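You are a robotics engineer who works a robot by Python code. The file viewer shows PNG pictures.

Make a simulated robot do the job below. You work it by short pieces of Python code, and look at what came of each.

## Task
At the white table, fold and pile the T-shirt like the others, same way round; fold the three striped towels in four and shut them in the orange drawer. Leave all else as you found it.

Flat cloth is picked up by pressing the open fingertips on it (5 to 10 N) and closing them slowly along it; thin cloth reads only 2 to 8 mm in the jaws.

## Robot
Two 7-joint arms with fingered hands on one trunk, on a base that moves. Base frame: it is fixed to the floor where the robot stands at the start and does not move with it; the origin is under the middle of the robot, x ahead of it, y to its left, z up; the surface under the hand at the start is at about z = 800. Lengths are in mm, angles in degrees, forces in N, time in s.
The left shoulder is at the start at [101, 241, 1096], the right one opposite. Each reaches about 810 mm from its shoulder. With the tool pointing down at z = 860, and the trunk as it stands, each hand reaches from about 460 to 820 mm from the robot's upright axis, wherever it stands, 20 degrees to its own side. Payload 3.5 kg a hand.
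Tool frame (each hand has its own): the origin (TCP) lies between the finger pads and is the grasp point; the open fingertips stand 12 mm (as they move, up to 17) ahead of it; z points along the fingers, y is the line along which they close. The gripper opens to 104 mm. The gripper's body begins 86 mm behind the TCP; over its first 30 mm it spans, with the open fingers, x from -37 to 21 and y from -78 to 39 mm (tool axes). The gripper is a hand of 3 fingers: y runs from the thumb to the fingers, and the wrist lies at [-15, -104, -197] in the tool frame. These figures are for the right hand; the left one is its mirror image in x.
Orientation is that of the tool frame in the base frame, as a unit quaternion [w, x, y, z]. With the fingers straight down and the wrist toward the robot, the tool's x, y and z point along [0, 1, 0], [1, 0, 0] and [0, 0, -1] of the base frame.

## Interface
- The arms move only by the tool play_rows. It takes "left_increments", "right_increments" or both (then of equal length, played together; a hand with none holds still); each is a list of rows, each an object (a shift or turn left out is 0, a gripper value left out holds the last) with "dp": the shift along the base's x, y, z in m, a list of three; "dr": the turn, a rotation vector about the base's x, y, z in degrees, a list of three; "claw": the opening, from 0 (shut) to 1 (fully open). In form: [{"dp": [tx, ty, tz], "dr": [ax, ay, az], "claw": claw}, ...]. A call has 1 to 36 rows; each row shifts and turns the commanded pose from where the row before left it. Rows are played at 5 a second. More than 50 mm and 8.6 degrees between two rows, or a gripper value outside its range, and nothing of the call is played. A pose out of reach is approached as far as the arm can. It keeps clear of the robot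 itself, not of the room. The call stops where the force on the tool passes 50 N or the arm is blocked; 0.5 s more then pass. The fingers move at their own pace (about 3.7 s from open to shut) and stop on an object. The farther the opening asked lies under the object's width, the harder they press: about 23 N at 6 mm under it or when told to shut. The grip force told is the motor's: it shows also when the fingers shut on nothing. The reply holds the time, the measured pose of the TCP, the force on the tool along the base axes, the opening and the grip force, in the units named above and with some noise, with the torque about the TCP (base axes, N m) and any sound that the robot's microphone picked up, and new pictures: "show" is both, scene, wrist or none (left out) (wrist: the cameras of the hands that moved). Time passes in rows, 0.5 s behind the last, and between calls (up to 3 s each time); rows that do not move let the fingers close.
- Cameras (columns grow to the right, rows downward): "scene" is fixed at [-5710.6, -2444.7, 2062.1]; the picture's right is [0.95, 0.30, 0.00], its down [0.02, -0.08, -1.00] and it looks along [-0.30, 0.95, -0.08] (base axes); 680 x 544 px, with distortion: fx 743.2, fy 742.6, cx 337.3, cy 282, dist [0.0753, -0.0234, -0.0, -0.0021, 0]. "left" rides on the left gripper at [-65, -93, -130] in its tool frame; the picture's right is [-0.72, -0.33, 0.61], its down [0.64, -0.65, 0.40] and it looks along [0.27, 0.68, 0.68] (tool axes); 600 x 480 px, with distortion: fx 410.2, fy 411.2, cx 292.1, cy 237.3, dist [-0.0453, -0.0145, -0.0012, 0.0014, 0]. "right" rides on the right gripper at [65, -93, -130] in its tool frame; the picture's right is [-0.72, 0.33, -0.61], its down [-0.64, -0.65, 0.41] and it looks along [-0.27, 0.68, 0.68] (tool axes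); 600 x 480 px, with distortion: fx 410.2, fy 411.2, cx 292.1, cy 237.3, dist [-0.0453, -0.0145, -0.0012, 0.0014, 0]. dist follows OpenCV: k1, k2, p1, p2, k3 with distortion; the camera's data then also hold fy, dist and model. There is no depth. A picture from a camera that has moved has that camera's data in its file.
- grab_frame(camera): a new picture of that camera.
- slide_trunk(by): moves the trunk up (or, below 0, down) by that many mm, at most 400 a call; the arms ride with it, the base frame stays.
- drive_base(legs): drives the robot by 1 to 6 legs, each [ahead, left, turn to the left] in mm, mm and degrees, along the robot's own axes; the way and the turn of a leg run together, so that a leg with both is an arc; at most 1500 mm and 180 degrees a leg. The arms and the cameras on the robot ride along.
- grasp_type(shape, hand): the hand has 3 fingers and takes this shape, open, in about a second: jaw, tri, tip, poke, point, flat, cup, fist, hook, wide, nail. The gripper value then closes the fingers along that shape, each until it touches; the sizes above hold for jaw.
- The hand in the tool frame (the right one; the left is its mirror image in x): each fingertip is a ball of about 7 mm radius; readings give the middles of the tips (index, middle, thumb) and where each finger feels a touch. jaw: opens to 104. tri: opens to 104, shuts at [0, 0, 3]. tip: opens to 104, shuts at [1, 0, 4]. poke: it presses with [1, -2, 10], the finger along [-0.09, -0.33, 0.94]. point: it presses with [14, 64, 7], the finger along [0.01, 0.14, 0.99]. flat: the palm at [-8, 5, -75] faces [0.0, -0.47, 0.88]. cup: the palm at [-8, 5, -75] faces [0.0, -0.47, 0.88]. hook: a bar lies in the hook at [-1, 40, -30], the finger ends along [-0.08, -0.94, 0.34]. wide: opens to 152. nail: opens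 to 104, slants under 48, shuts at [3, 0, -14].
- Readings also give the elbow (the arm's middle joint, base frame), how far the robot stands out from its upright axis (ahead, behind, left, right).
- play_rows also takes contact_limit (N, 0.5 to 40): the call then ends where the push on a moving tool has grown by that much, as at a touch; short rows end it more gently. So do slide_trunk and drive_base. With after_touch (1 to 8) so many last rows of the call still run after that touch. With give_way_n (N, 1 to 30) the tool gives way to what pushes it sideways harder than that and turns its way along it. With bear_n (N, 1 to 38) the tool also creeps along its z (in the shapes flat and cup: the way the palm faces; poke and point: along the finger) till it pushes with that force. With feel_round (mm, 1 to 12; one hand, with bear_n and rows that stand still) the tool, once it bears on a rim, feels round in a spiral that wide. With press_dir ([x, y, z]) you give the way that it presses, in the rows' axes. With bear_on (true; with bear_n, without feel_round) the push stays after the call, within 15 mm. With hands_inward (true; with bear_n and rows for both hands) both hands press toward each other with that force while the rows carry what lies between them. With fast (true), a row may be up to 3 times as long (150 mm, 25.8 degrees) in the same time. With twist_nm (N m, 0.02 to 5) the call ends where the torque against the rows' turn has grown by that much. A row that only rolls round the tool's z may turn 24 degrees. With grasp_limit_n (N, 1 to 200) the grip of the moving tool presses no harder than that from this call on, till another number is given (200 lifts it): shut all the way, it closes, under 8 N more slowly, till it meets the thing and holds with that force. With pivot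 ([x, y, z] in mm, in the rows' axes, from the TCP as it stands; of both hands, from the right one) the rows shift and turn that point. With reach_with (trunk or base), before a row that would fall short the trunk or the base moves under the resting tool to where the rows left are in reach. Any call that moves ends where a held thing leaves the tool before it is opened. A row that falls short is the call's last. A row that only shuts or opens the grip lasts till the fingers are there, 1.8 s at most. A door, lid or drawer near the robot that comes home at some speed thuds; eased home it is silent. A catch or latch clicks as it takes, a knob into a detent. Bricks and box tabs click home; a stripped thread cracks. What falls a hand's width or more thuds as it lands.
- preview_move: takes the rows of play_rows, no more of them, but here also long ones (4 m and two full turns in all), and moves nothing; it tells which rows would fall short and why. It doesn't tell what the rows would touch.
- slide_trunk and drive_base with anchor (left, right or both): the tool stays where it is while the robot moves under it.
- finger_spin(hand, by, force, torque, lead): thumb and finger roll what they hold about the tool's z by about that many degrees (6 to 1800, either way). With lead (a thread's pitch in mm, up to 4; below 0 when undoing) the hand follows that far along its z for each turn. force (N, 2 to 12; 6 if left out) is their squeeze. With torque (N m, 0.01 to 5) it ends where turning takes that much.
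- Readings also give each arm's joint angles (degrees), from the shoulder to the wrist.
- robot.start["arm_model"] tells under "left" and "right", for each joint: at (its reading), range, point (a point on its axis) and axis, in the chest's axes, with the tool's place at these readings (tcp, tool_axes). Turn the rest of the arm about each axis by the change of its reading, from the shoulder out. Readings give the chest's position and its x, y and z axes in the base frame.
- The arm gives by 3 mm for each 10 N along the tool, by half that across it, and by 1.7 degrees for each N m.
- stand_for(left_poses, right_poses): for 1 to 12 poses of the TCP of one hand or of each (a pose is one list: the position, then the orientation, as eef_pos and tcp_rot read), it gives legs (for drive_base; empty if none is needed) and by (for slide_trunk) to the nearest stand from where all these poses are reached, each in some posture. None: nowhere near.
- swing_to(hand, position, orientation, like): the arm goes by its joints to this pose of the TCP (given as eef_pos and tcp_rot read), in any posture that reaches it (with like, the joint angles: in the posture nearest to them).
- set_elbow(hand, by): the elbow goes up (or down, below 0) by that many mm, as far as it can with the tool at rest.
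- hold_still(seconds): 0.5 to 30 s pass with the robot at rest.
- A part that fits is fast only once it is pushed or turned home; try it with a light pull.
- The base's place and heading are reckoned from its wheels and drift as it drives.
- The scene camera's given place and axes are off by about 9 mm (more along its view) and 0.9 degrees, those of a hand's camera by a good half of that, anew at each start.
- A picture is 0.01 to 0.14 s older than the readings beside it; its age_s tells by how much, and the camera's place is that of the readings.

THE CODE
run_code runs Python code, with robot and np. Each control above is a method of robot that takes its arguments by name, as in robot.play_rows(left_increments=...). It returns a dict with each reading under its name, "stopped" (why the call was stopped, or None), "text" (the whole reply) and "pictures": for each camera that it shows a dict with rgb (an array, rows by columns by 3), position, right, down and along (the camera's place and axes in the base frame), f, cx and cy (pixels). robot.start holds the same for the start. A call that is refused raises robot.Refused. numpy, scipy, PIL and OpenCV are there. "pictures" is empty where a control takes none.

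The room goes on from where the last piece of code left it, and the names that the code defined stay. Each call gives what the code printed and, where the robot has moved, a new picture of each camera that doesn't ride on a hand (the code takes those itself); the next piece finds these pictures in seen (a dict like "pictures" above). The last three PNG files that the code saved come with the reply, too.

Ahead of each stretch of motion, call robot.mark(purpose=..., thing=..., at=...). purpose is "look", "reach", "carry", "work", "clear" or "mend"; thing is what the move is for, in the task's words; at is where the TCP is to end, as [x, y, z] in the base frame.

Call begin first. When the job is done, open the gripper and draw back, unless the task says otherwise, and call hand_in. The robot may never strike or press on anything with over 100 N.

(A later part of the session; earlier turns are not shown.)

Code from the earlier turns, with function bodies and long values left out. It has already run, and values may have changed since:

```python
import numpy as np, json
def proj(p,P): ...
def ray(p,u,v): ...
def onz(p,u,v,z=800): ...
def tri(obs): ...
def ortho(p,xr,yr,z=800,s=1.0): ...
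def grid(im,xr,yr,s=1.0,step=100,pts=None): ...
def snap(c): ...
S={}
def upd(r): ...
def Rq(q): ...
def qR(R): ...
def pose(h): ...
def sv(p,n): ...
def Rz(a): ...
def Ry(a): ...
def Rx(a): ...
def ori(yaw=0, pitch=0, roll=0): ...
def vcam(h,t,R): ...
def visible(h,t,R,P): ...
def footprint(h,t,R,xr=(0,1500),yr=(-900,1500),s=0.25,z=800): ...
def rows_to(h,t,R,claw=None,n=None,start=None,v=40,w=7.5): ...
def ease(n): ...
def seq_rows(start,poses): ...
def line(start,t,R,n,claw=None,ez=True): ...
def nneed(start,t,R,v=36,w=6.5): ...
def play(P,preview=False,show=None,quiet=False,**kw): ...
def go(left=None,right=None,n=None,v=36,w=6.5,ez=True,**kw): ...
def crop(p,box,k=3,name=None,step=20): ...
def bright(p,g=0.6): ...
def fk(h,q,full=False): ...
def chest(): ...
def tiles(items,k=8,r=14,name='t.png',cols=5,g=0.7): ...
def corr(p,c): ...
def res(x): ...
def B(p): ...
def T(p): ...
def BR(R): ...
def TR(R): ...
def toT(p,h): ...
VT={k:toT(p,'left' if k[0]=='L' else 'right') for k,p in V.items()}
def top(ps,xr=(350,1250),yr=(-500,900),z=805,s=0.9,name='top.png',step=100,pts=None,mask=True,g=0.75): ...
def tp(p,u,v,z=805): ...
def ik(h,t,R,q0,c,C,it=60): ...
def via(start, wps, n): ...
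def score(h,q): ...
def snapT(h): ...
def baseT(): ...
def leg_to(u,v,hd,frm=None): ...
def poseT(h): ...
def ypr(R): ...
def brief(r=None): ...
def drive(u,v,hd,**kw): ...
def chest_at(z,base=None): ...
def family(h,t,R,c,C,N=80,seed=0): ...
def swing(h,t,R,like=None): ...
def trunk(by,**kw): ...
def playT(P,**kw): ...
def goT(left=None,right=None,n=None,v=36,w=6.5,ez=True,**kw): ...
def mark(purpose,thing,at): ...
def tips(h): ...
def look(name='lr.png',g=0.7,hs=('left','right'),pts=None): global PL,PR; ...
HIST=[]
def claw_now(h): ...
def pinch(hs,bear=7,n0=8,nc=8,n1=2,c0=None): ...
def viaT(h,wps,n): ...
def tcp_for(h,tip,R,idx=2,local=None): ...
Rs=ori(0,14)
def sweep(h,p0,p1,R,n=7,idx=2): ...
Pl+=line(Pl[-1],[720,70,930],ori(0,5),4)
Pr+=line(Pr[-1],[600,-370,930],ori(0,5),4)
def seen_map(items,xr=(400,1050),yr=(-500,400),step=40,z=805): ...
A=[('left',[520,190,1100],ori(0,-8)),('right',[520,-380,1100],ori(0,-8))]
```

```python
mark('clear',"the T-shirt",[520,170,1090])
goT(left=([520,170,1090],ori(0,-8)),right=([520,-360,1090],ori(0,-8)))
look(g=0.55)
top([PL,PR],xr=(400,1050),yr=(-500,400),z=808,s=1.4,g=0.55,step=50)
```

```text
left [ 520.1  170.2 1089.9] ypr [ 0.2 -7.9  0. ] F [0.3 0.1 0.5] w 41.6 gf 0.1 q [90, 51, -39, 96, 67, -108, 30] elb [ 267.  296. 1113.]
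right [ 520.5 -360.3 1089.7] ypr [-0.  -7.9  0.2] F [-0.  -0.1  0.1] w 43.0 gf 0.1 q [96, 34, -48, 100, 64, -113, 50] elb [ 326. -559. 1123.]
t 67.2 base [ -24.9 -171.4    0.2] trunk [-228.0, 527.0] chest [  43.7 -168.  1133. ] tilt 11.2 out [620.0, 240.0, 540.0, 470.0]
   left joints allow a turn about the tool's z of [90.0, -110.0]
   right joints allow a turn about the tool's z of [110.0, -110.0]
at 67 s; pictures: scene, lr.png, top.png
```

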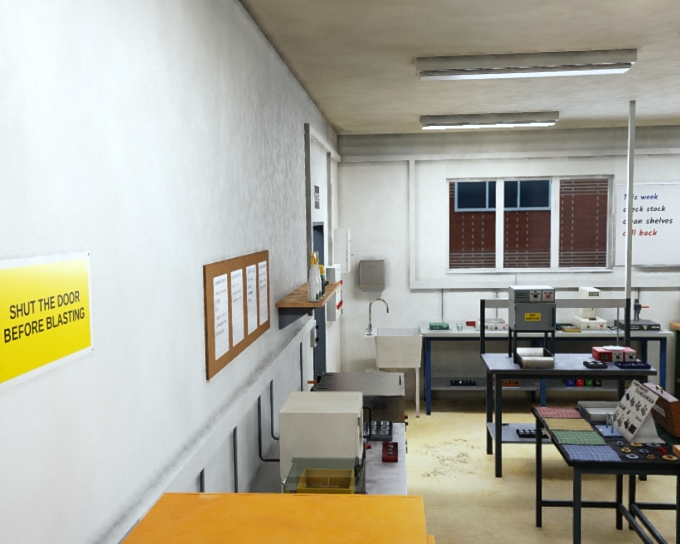

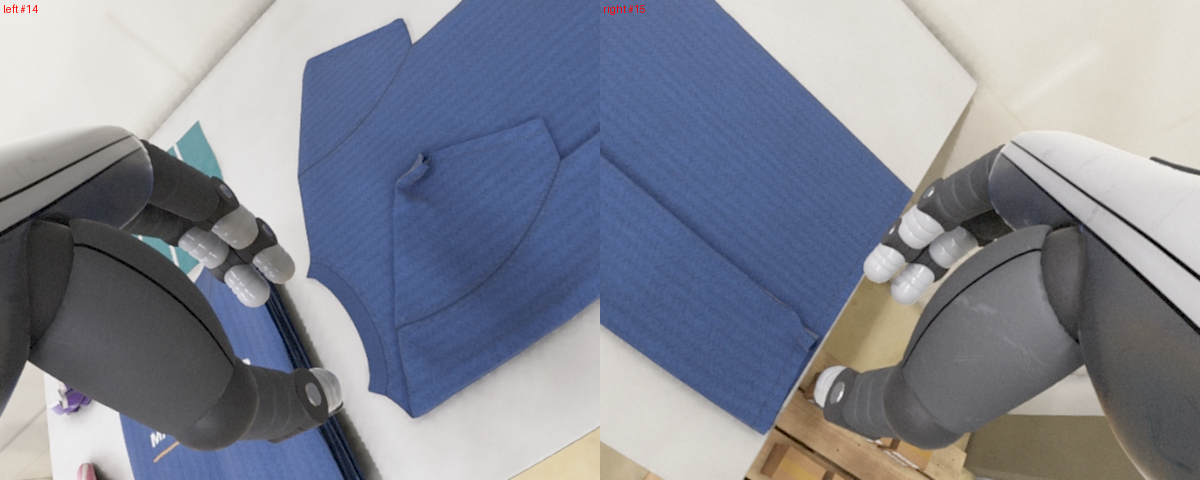

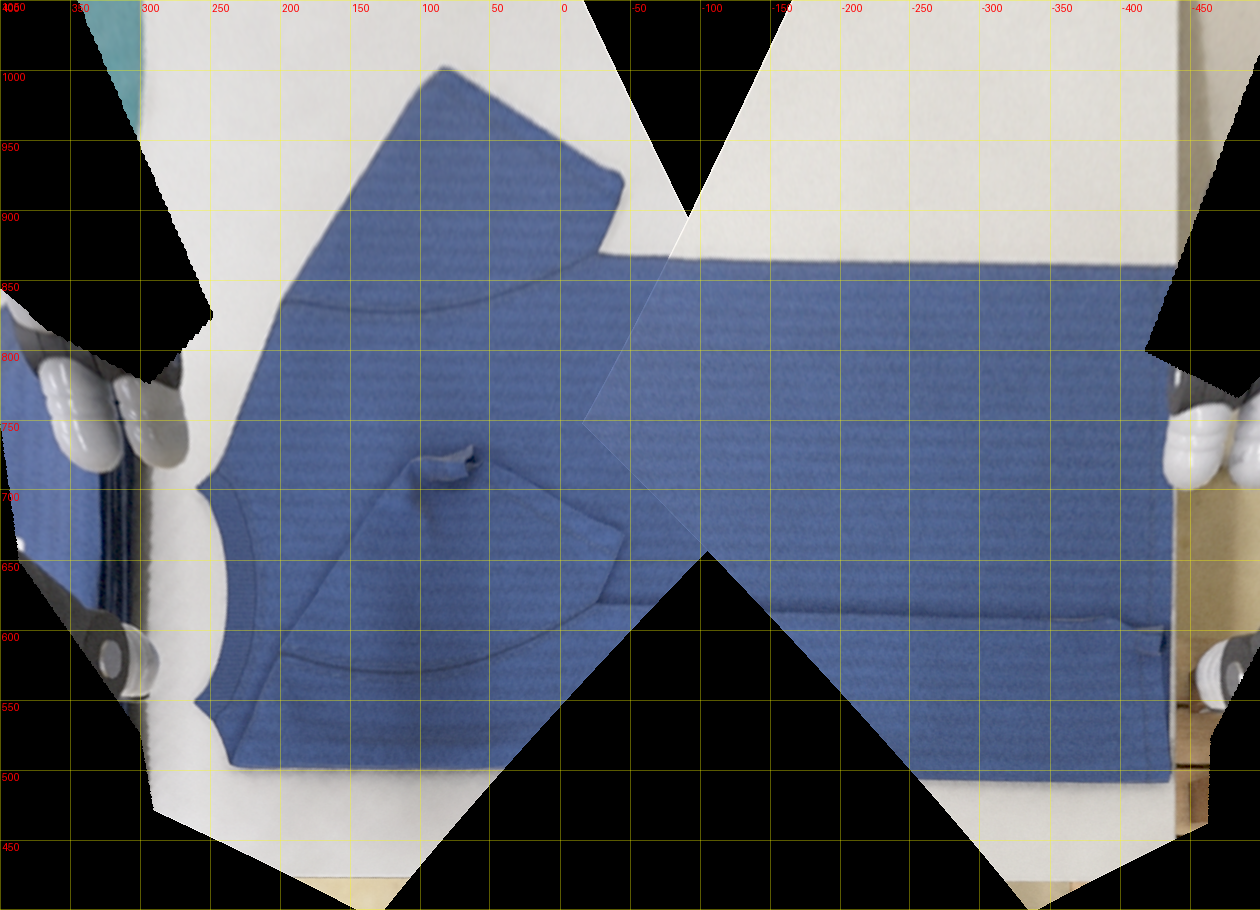

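```python
crop(bright(HIST[6],0.6),(0,350,260,480),4,'a.png')
crop(bright(HIST[8],0.45),(0,360,130,480),7,'b.png')
```

```text
at 67 s; pictures: a.png, b.png
```

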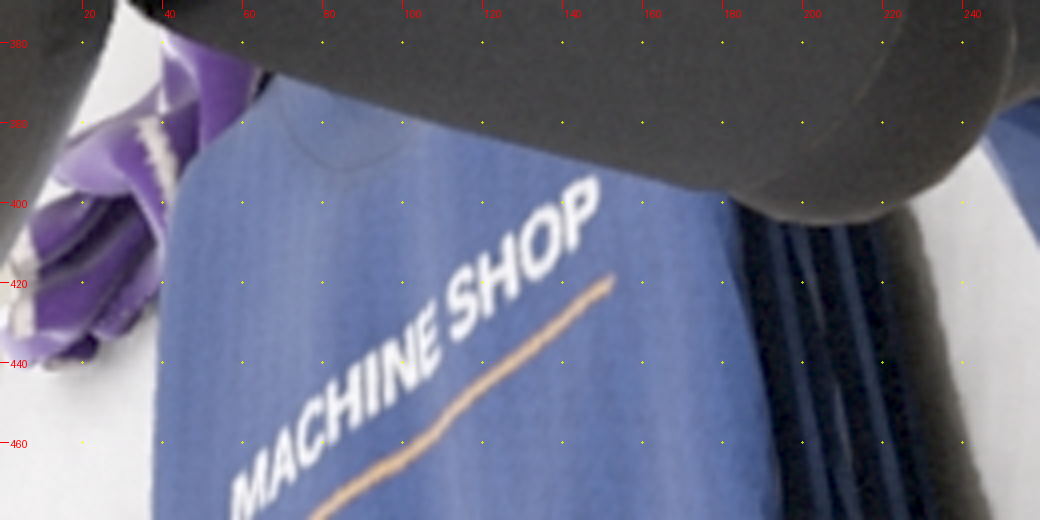

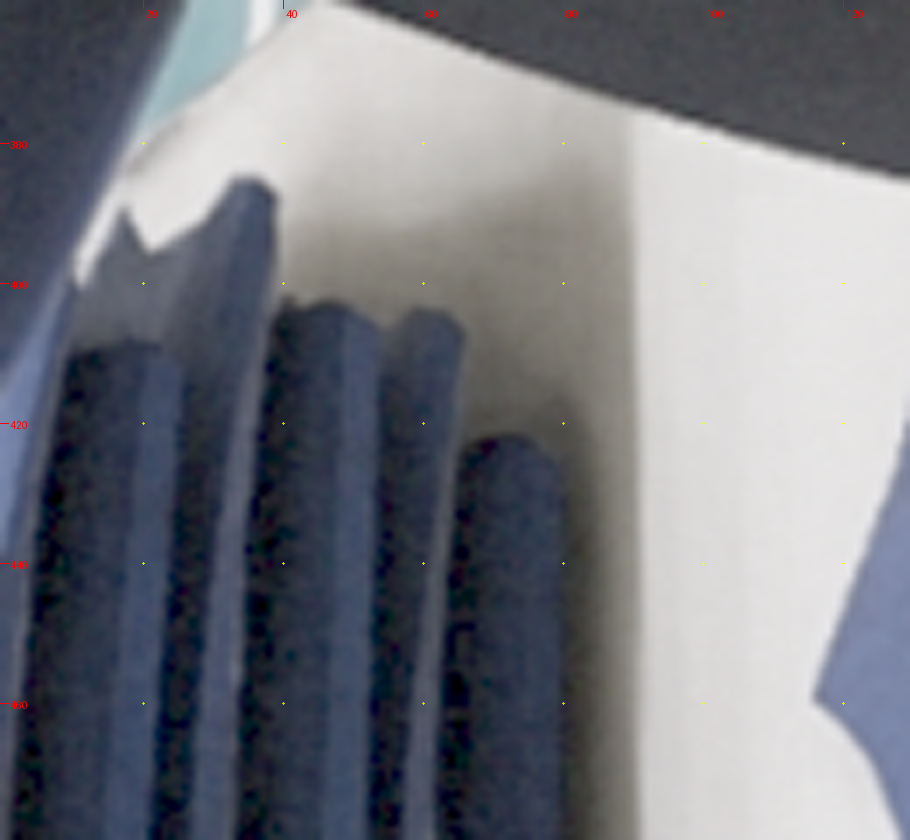

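```python
print(tri([(HIST[6],152,420),(VT['L1'],442,302),(VT['L0'],264,155)]))
print(tri([(HIST[6],45,391),(VT['L1'],288,348),(VT['L2'],437,132)]))
print(tri([(VT['L4'],288,317),(VT['L1'],390,226),(VT['L0'],229,71)]))
print(tri([(VT['L4'],260,322.5),(VT['L1'],356,247),(VT['L2'],597,91)]))
for n,a,u,v in[('FR','L1',573,361),('FL','L2',422,335),('BR','L1',390,226),('BL','L1',288,348),('colL','L1',304,311),('colR','L1',356,247)]:print(n,onz(VT[a],u,v,857))
mark('reach',"the T-shirt's far sleeve and hem corner",[961,82,826])
drive(200,-155,0)
look(g=0.55)
top([PL,PR],xr=(500,1250),yr=(-500,400),z=806,s=1.2,g=0.55,step=50)
```

```text
(array([605.3, 345.9, 860.9]), [array([0.4, 0.3]), array([-0.1, -0.1]), array([-0.4, -0.2])])
(array([762.1, 574.9, 856.2]), [array([0.9, 3.8]), array([-0.7, -0.9]), array([ 0.8, -2.2])])
(array([760.4, 302.5, 855.7]), [array([-0.6, -0.7]), array([1.2, 0.2]), array([-0.6,  0.7])])
(array([793.9, 365.2, 848.7]), [array([-0.1,  0.1]), array([ 0.8, -0.5]), array([-1.1, -0.3])])
FR [442.4 303.3 857. ]
FL [443.8 567.4 857. ]
BR [761.5 303.5 857. ]
BL [759.1 574.5 857. ]
colL [784.7 510.3 857. ]
colR [788.  366.4 857. ]
left [ 749.3  175.  1089.7] ypr [-0.8 -8.   0. ] F [ 0.5  0.1 -0.2] w 41.6 gf 0.1 q [90, 51, -39, 96, 67, -108, 30] elb [ 498.  304. 1113.]
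right [ 740.3 -354.9 1089.2] ypr [-1.  -7.9  0.3] F [-0.1 -0.1  0.1] w 43.0 gf 0.0 q [96, 34, -48, 100, 64, -113, 50] elb [ 543. -550. 1122.]
t 69.2 base [ 197.5 -156.6   -0.8] trunk [-227.0, 527.0] chest [ 266.8 -154.8 1133. ] tilt 11.2 out [620.0, 240.0, 540.0, 470.0]
at 69 s; pictures: scene, lr.png, top.png
```

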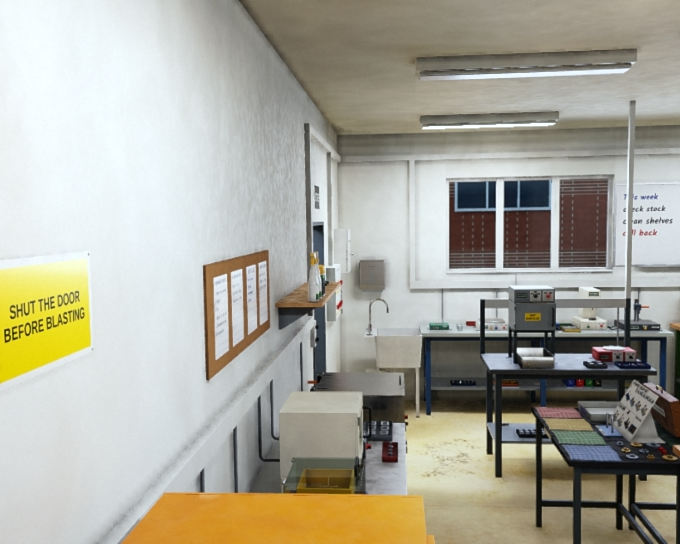

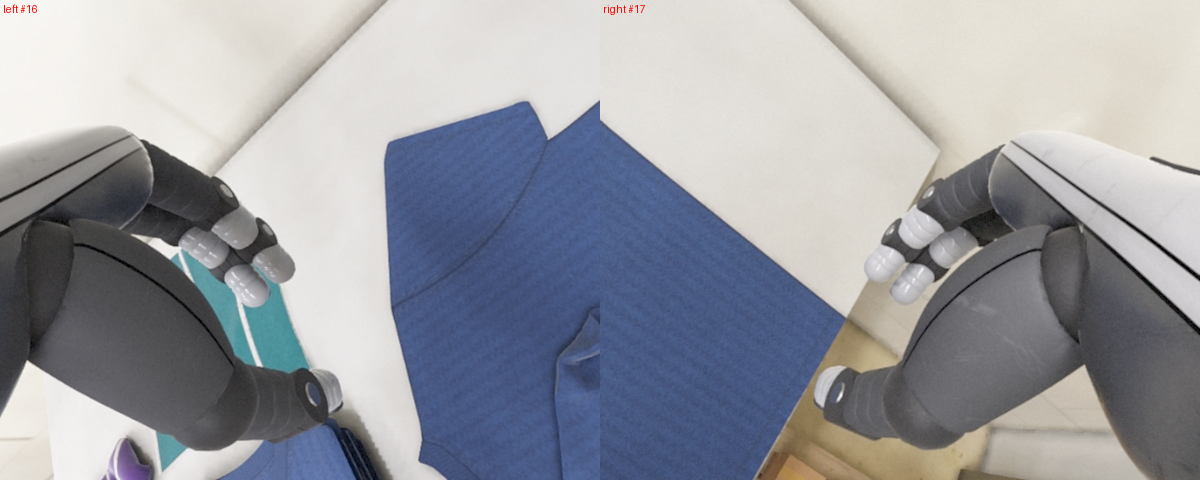

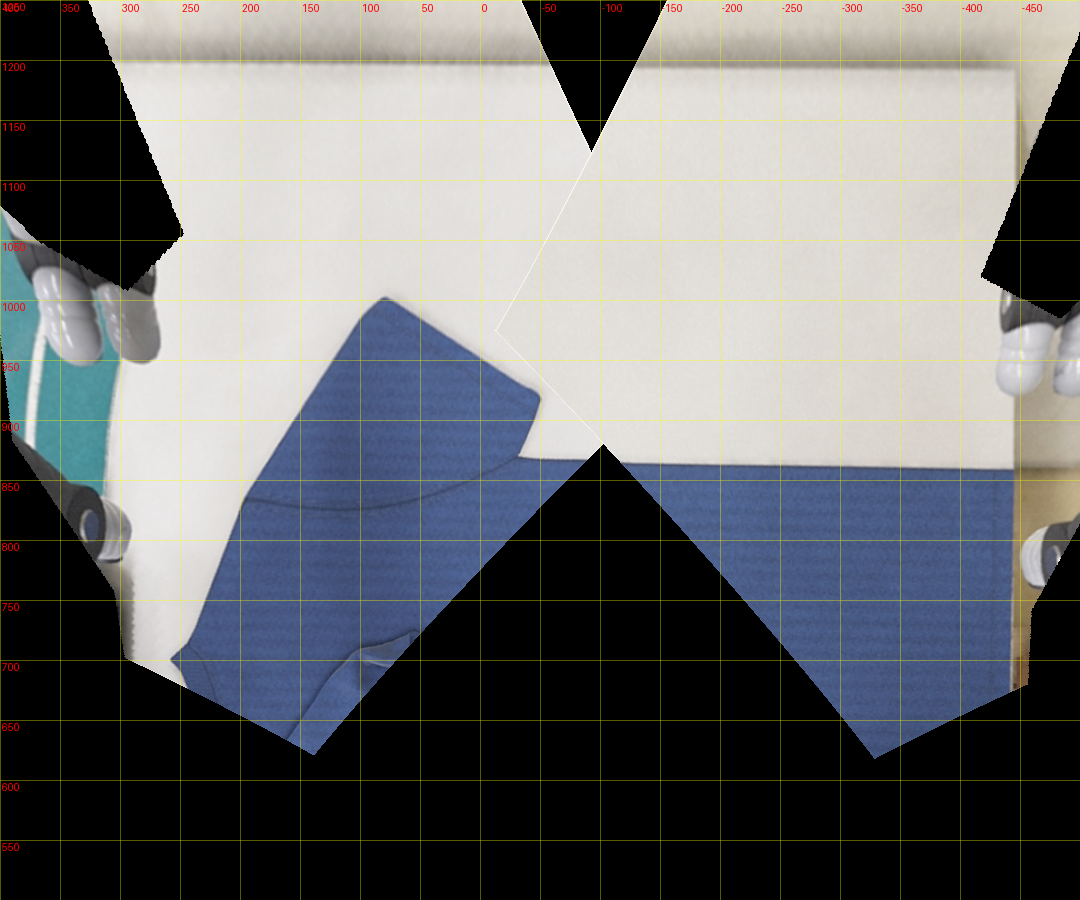

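```python
Rs=ori(0,-10)
fl=np.mean(S['left_fingertips'][:2],0)
a=tcp_for('left',[672,84,822],Rs,local=fl);b=tcp_for('left',[765,80,820],Rs,local=fl)
Pl=via(poseT('left'),[(a+[-5,5,70],Rs,0.38),(a,Rs,0.38)],10)
Pl+=line(Pl[-1],b,Rs,7,0.38,False)
Pl+=via(Pl[-1],[([850,80,858],ori(),0.38),([962,79,828],ori(),0.38)],9)
Pr=via(poseT('right'),[([815,-405,900],ori(),0.38),([826,-412,828],ori(),0.38)],len(Pl))
playT({'left':Pl,'right':Pr},preview=True)
playT({'left':Pl,'right':Pr})
tp_=np.vstack([tips('left'),tips('right')]);print(tp_)
look(pts=np.c_[tp_[:,:2],np.full(6,805)])
```

```text
every row is in reach
left fingertips at the last pose, as now bent (base frame): [[948.0, 292.0, 824.0], [945.0, 309.0, 824.0], [892.0, 286.0, 825.0]]
right fingertips at the last pose, as now bent (base frame): [[923.0, -205.0, 825.0], [926.0, -222.0, 825.0], [868.0, -224.0, 826.0]]
left [962.1  78.9 827.5] ypr [-0.1 -0.1  0.1] F [-0.3 -0.4  0.4] w 41.2 gf 0.0 q [84, 12, -57, 26, 48, -51, 14] elb [ 581.  121. 1056.]
right [ 826.  -411.7  828.3] ypr [-0.3 -0.2  0. ] F [-0.3  0.3  0. ] w 40.9 gf 0.1 q [70, 43, -62, 90, 42, -67, 44] elb [ 491. -584. 1016.]
t 75.1 base [ 198.  -156.6   -0.8] trunk [-227.0, 527.0] chest [ 266.8 -154.8 1133.6] tilt 11.1 out [820.0, 240.0, 350.0, 500.0]
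   left joints allow a turn about the tool's z of [10.0, -20.0]
   right joints allow a turn about the tool's z of [110.0, -90.0]
[[ 988.6   72.9  823.8]
 [ 989.2   89.3  822.9]
 [ 933.9   78.8  824.4]
 [ 853.1 -405.   823.7]
 [ 851.7 -423.2  823.8]
 [ 797.1 -412.2  825.4]]
at 75 s; pictures: scene, lr.png
```

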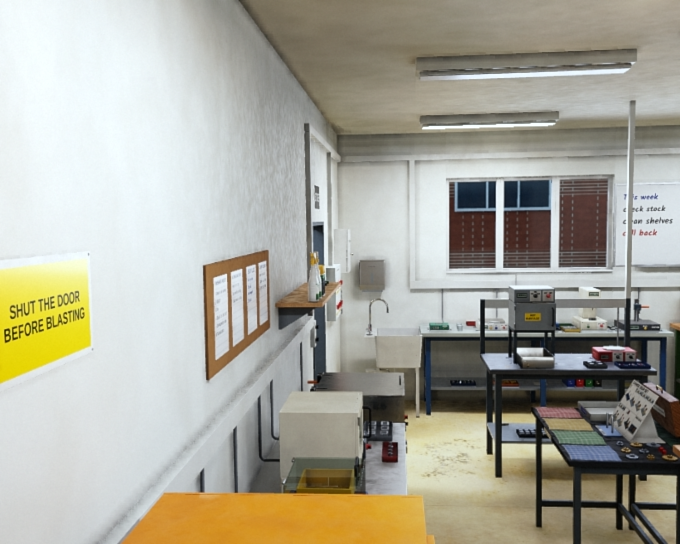

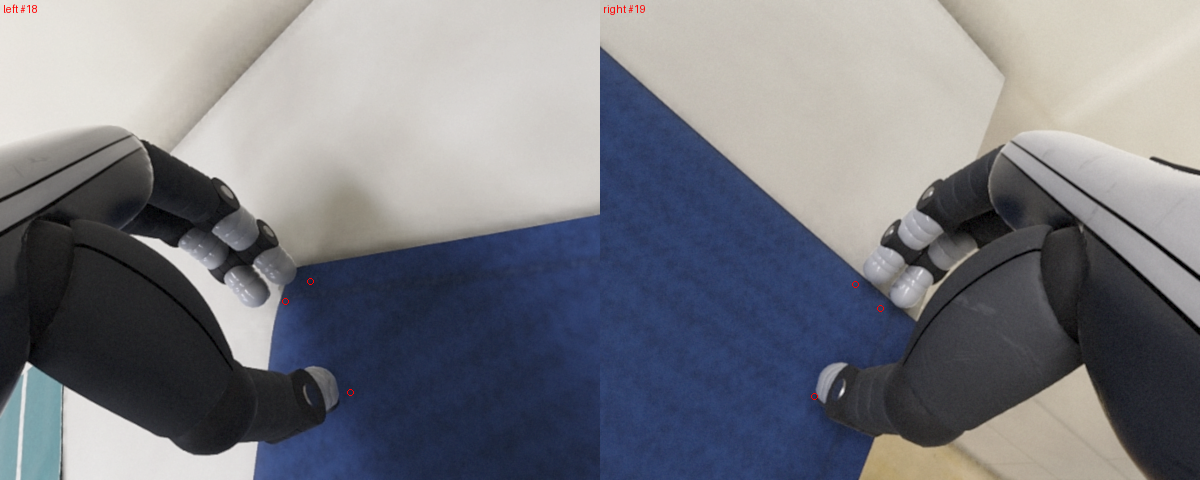

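```python
r=pinch(['left','right'],n0=7,nc=7)
look(g=0.55)
```

```text
left [963.7  78.8 811.5] ypr [-0.1  0.4 -0.1] F [0.1 0.6 7.3] w 5.7 gf 23.2 q [85, 8, -55, 16, 50, -45, 8] elb [ 584.   99. 1060.]
right [ 826.2 -411.9  812. ] ypr [-0.3  0.3  0.1] F [ 0.  -1.3  8.4] w 8.4 gf 22.8 q [68, 42, -63, 88, 41, -64, 44] elb [ 488. -582. 1008.]
t 80.8 base [ 198.  -156.6   -0.8] trunk [-227.0, 527.0] chest [ 265.6 -154.6 1133.7] tilt 11.0 out [810.0, 240.0, 330.0, 500.0]
   left_mean force [-0.04, -0.04, 5.21]
   right_mean force [0.1, -0.13, 5.37]
   left joints allow a turn about the tool's z of [0.0, -20.0]
   right joints allow a turn about the tool's z of [110.0, -80.0]
at 82 s; pictures: scene, lr.png
```

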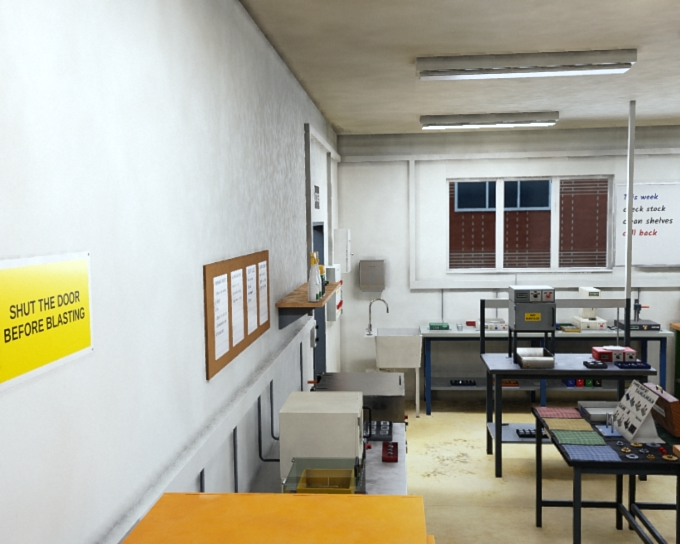

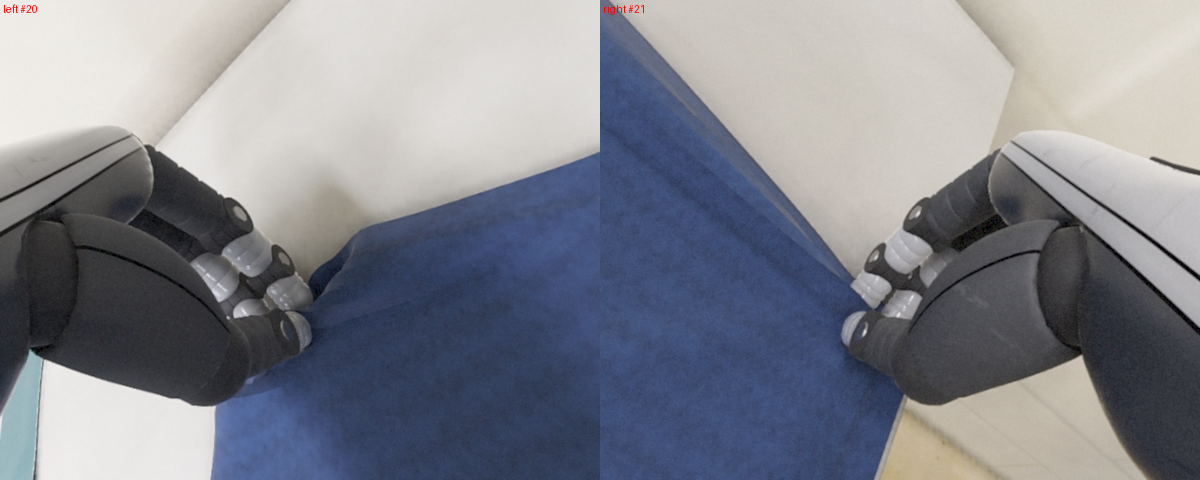

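```python
mark('work',"the T-shirt: fold the far side in",[609,79,840])
Pl=viaT('left',[([950,79,850],ori(),0),([895,79,935],ori(),0),([768,79,995],ori(),0)],11)
Pr=viaT('right',[([824,-412,830],ori(),0),([800,-412,878],ori(),0),([752,-412,905],ori(),0)],11)
playT({'left':Pl,'right':Pr},preview=True)
playT({'left':Pl,'right':Pr},quiet=True)
drive(70,-150,0,anchor='both')
look('lr1.png',g=0.55)
if min(S['left_gripper_width'],S['right_gripper_width'])>2.5:
    Pl=viaT('left',[([675,79,938],ori(),0),([615,79,846],ori(),0)],10)
    Pr=viaT('right',[([728,-412,876],ori(),0),([718,-412,838],ori(),0)],10)
    playT({'left':Pl,'right':Pr})
    look(g=0.55)
    top([PL,PR],xr=(400,1050),yr=(-500,400),z=810,s=1.2,g=0.55,step=50)
```

```text
every row is in reach
left fingertips at the last pose, as now bent (base frame): [[739.0, 242.0, 987.0], [732.0, 260.0, 988.0], [725.0, 246.0, 989.0]]
right fingertips at the last pose, as now bent (base frame): [[832.0, -225.0, 897.0], [838.0, -242.0, 897.0], [819.0, -233.0, 899.0]]
left [767.4  77.  989.9] ypr [-0.  -0.2  0.1] F [-0.5 -0.2 -0.2] w 3.4 gf 23.2 q [89, 28, -54, 70, 48, -82, 31] elb [ 433.  215. 1086.]
right [ 750.1 -414.1  900.2] ypr [ 0.2 -0.2 -0.1] F [-0.5  0.1 -0.1] w 5.2 gf 22.7 q [79, 37, -59, 76, 49, -71, 33] elb [ 399. -551. 1049.]
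t 89.5 base [  62.8 -145.6   -0.3] trunk [-227.0, 527.0] chest [ 138.8 -146.8 1133.5] tilt 11.1 out [750.0, 240.0, 440.0, 480.0]
left [614.2  79.3 846.2] ypr [-0.  -0.2  0.1] F [ 0.3 -0.3  0.4] w 3.4 gf 22.7 q [60, 49, -56, 115, 37, -80, 55] elb [ 333.  306. 1001.]
right [ 718.  -412.4  838.1] ypr [ 0.1 -0.2 -0.1] F [ 0.  -0.3  0.6] w 5.2 gf 22.5 q [70, 41, -60, 85, 44, -67, 39] elb [ 373. -569. 1017.]
t 92.8 base [  62.7 -145.6   -0.3] trunk [-227.0, 527.0] chest [ 138.8 -146.7 1133. ] tilt 11.2 out [700.0, 240.0, 530.0, 500.0]
   left joints allow a turn about the tool's z of [200.0, -120.0]
   right joints allow a turn about the tool's z of [100.0, -80.0]
at 93 s; pictures: scene, lr1.png, lr.png, top.png
```

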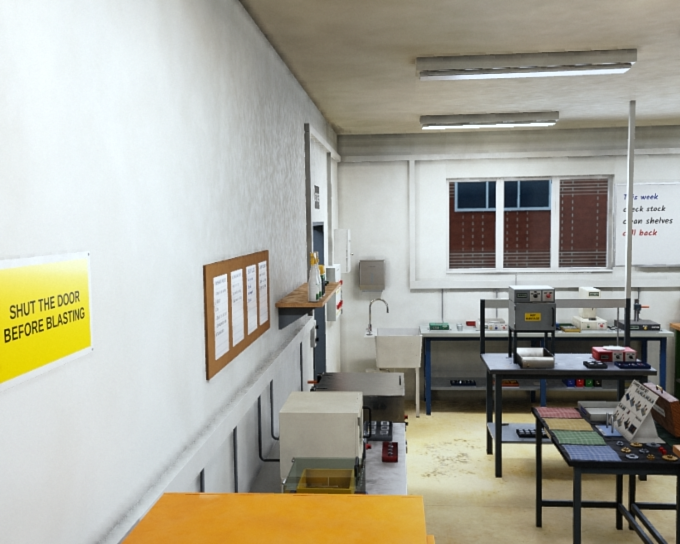

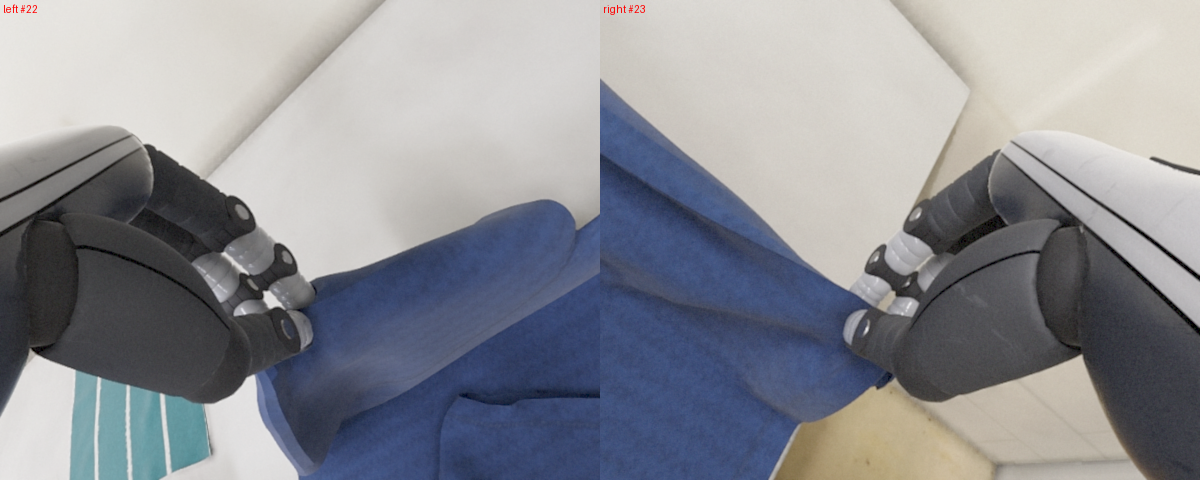

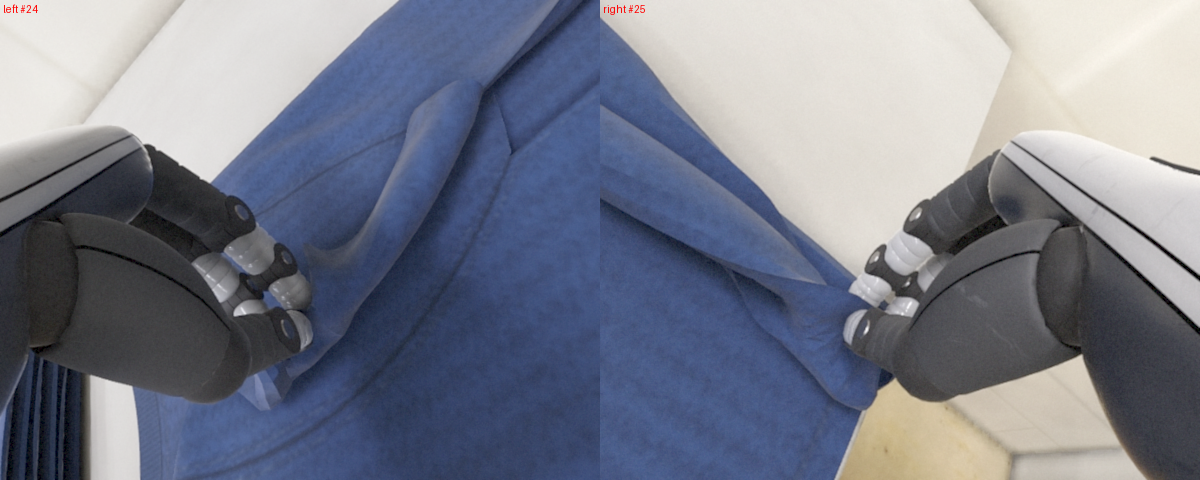

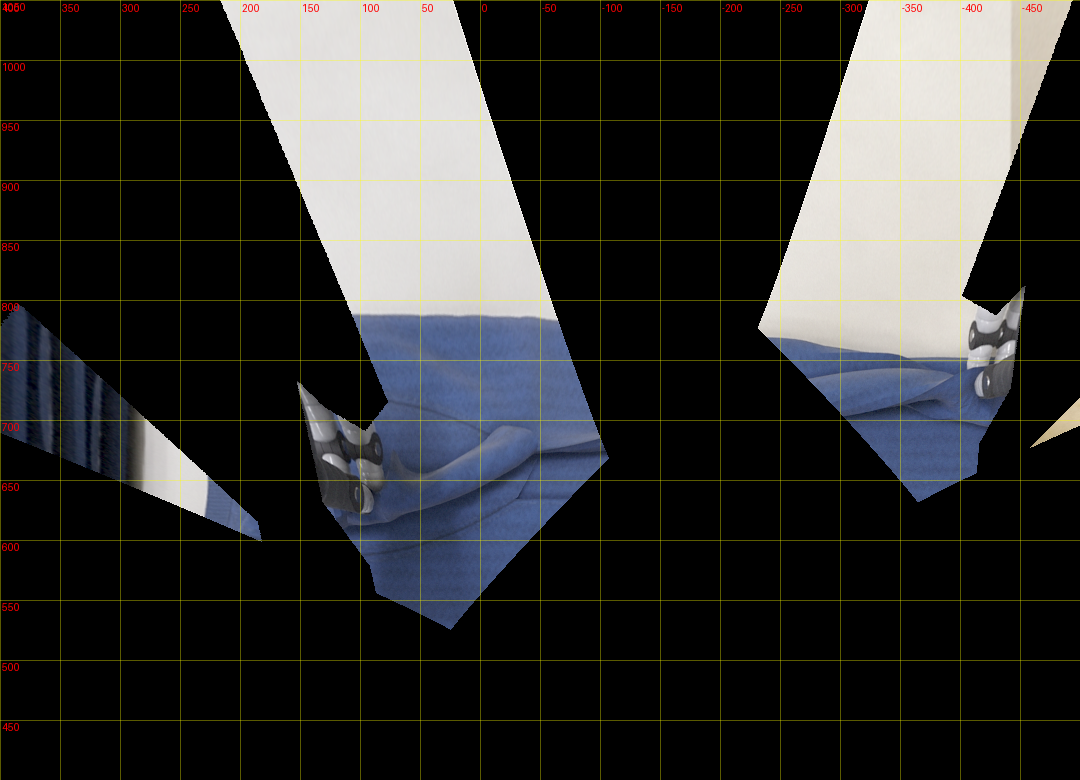

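```python
def enh(p,lo=1,hi=99):
    q=dict(p);a=p['rgb'].astype(float);b=a[:,:,2];m=(a[:,:,2]>a[:,:,0]*1.3)
    l,h=np.percentile(b[m],[lo,hi]);q['rgb']=np.clip((a-l*0.6)/(h*1.1-l*0.6)*255,0,255).astype(np.uint8);return q
crop(enh(HIST[25]),(0,0,360,480),2.4,'a.png');crop(enh(HIST[24]),(150,0,600,480),2.4,'b.png');crop(enh(HIST[23]),(0,60,360,480),2.4,'c.png')
```

```text
at 93 s; pictures: a.png, b.png, c.png
```

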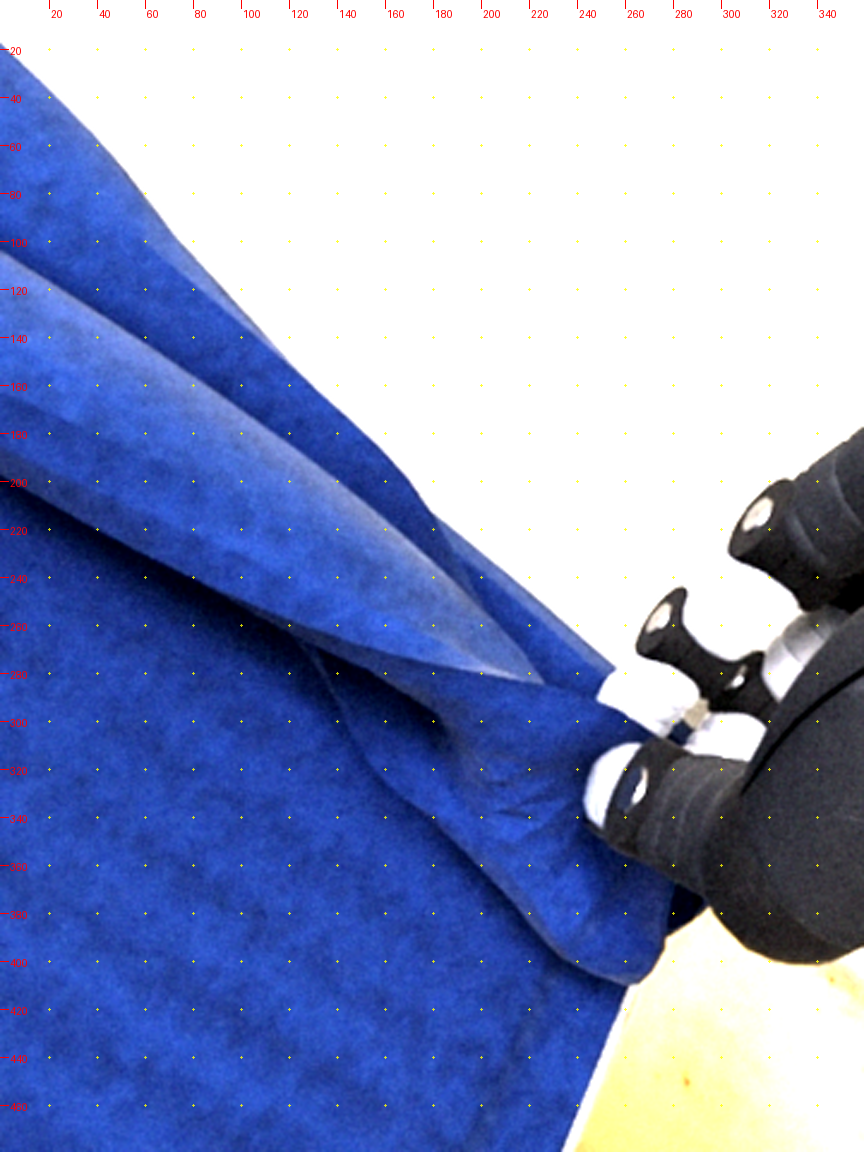

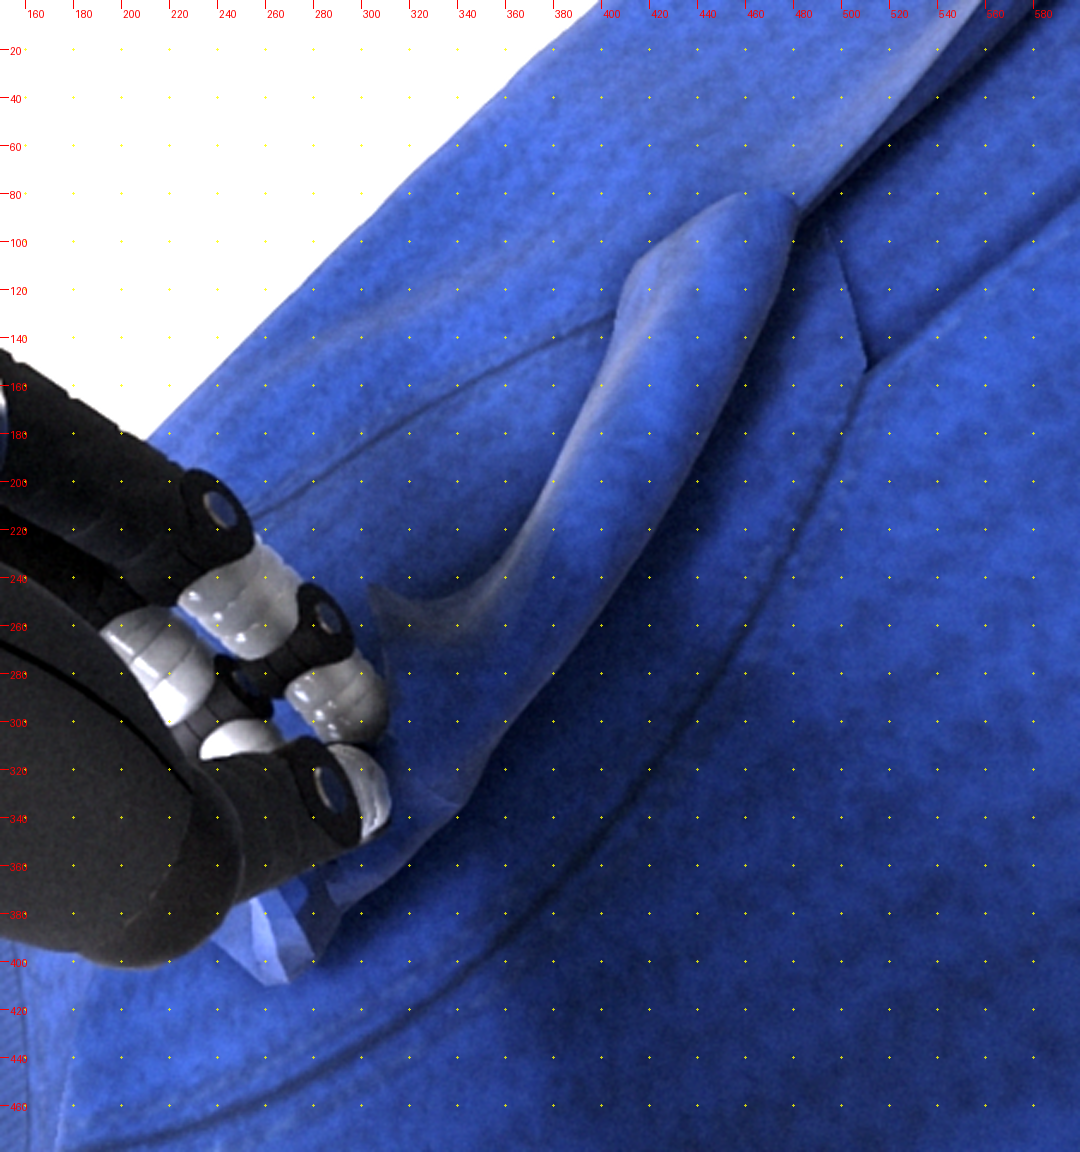

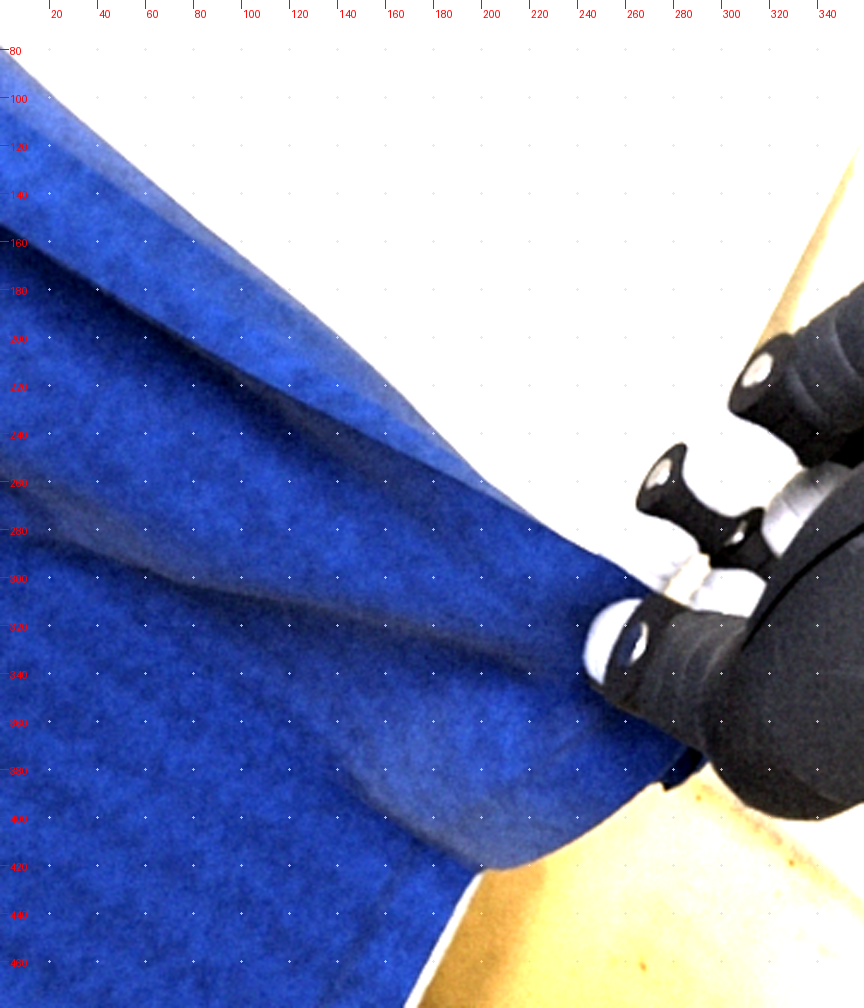

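```python
tl=np.array([603,79,840.]);tr=np.array([712,-412,834.])
Pl=line(poseT('left'),tl,ori(),2,0,False)+[(tl,ori(),0.4)]*4
Pr=line(poseT('right'),tr,ori(),2,0,False)+[(tr,ori(),0.4)]*4
FL_=np.array([2.2,27.5,4]);FR_=np.array([-2.2,27.5,4])
Rl=ori(18,-18);Rr=ori(0,-18)
a=tcp_for('left',[700,42,830],Rl,local=FL_);b=tcp_for('left',[570,-5,829],Rl,local=FL_)
Pl+=via(Pl[-1],[([625,70,868],ori(5,-6),0.4),(a+[-4,0,26],Rl,0.4),(a,Rl,0.4)],8);Pl+=line(Pl[-1],b,Rl,12,0.4,False)
a=tcp_for('right',[752,-405,825],Rr,local=FR_);b=tcp_for('right',[640,-405,823.5],Rr,local=FR_)
Pr+=via(Pr[-1],[(a+[-4,0,14],Rr,0.4),(a,Rr,0.4)],8);Pr+=line(Pr[-1],b,Rr,12,0.4,False)
playT({'left':Pl,'right':Pr},preview=True)
mark('work',"the T-shirt: brush the far flap's edge flat",Pl[-1][0])
r=playT({'left':Pl,'right':Pr})
look(g=0.55)
```

```text
every row is in reach
left fingertips at the last pose, as now bent (base frame): [[547.0, 105.0, 836.0], [536.0, 121.0, 837.0], [534.0, 106.0, 841.0]]
right fingertips at the last pose, as now bent (base frame): [[697.0, -247.0, 830.0], [698.0, -264.0, 832.0], [685.0, -255.0, 836.0]]
left [547.  -14.2 840.9] ypr [ 18.1 -17.7   0. ] F [0.3 0.2 0.2] w 42.2 gf 0.1 q [66, 32, -62, 113, 45, -106, 82] elb [389. 232. 989.]
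right [ 614.7 -403.1  836.1] ypr [ -0.2 -17.7   0.1] F [0.4 0.2 0.3] w 42.8 gf 0.0 q [69, 46, -60, 98, 56, -84, 44] elb [ 356. -590. 1024.]
t 99.4 base [  62.7 -145.6   -0.3] trunk [-227.0, 527.0] chest [ 138.3 -146.7 1134.4] tilt 11.1 out [620.0, 240.0, 450.0, 520.0]
   left joints allow a turn about the tool's z of [220.0, -110.0]
   right joints allow a turn about the tool's z of [120.0, -100.0]
at 100 s; pictures: scene, lr.png
```

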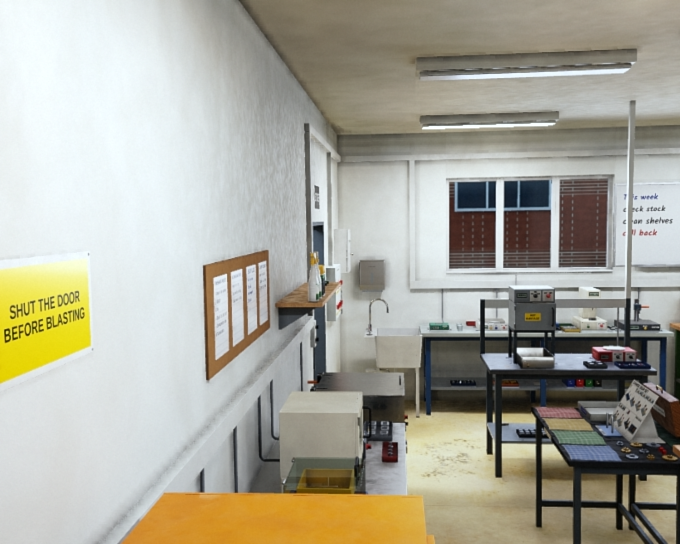

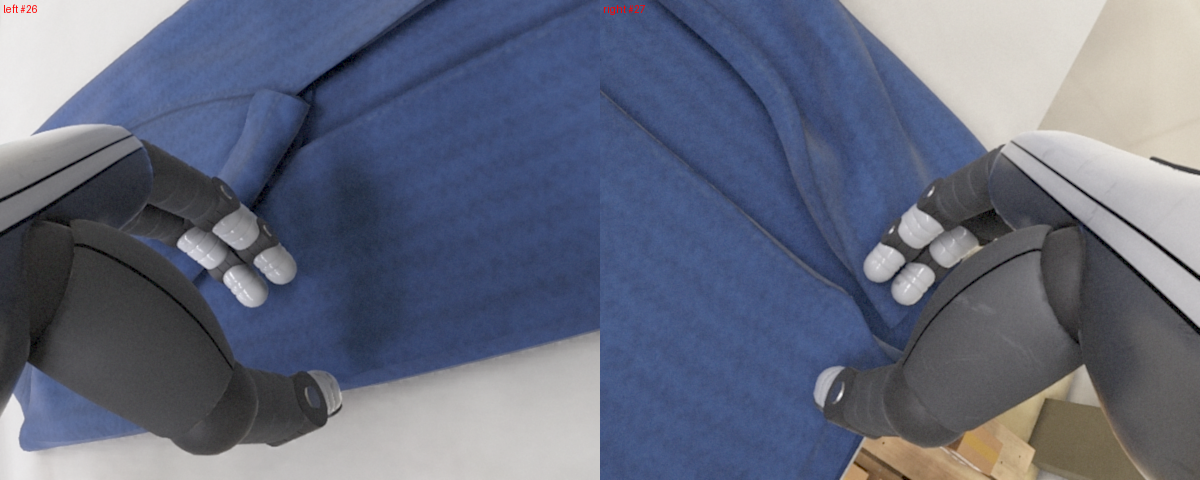

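```python
mark('clear',"the T-shirt",[540,130,1050])
goT(left=([540,130,1050],ori(0,-10)),right=([560,-350,1050],ori(0,-10)))
look(g=0.55)
top([enh(PL),enh(PR)],xr=(420,900),yr=(-500,320),z=812,s=1.6,g=0.8,step=50)
```

```text
left [ 541.2  130.  1050.3] ypr [-0.1 -9.9  0. ] F [0.  0.  0.4] w 42.2 gf 0.1 q [93, 60, -52, 119, 78, -103, 52] elb [ 331.  344. 1124.]
right [ 559.8 -349.6 1049.7] ypr [  0.1 -10.2  -0.1] F [ 0.1 -0.2 -0.2] w 42.8 gf 0.0 q [101, 47, -63, 115, 76, -103, 62] elb [ 380. -592. 1144.]
t 101.7 base [  62.7 -145.6   -0.3] trunk [-227.0, 527.0] chest [ 138.8 -146.8 1133.6] tilt 11.1 out [560.0, 240.0, 560.0, 520.0]
   left joints allow a turn about the tool's z of [150.0, -140.0]
   right joints allow a turn about the tool's z of [130.0, -140.0]
at 102 s; pictures: scene, lr.png, top.png
```

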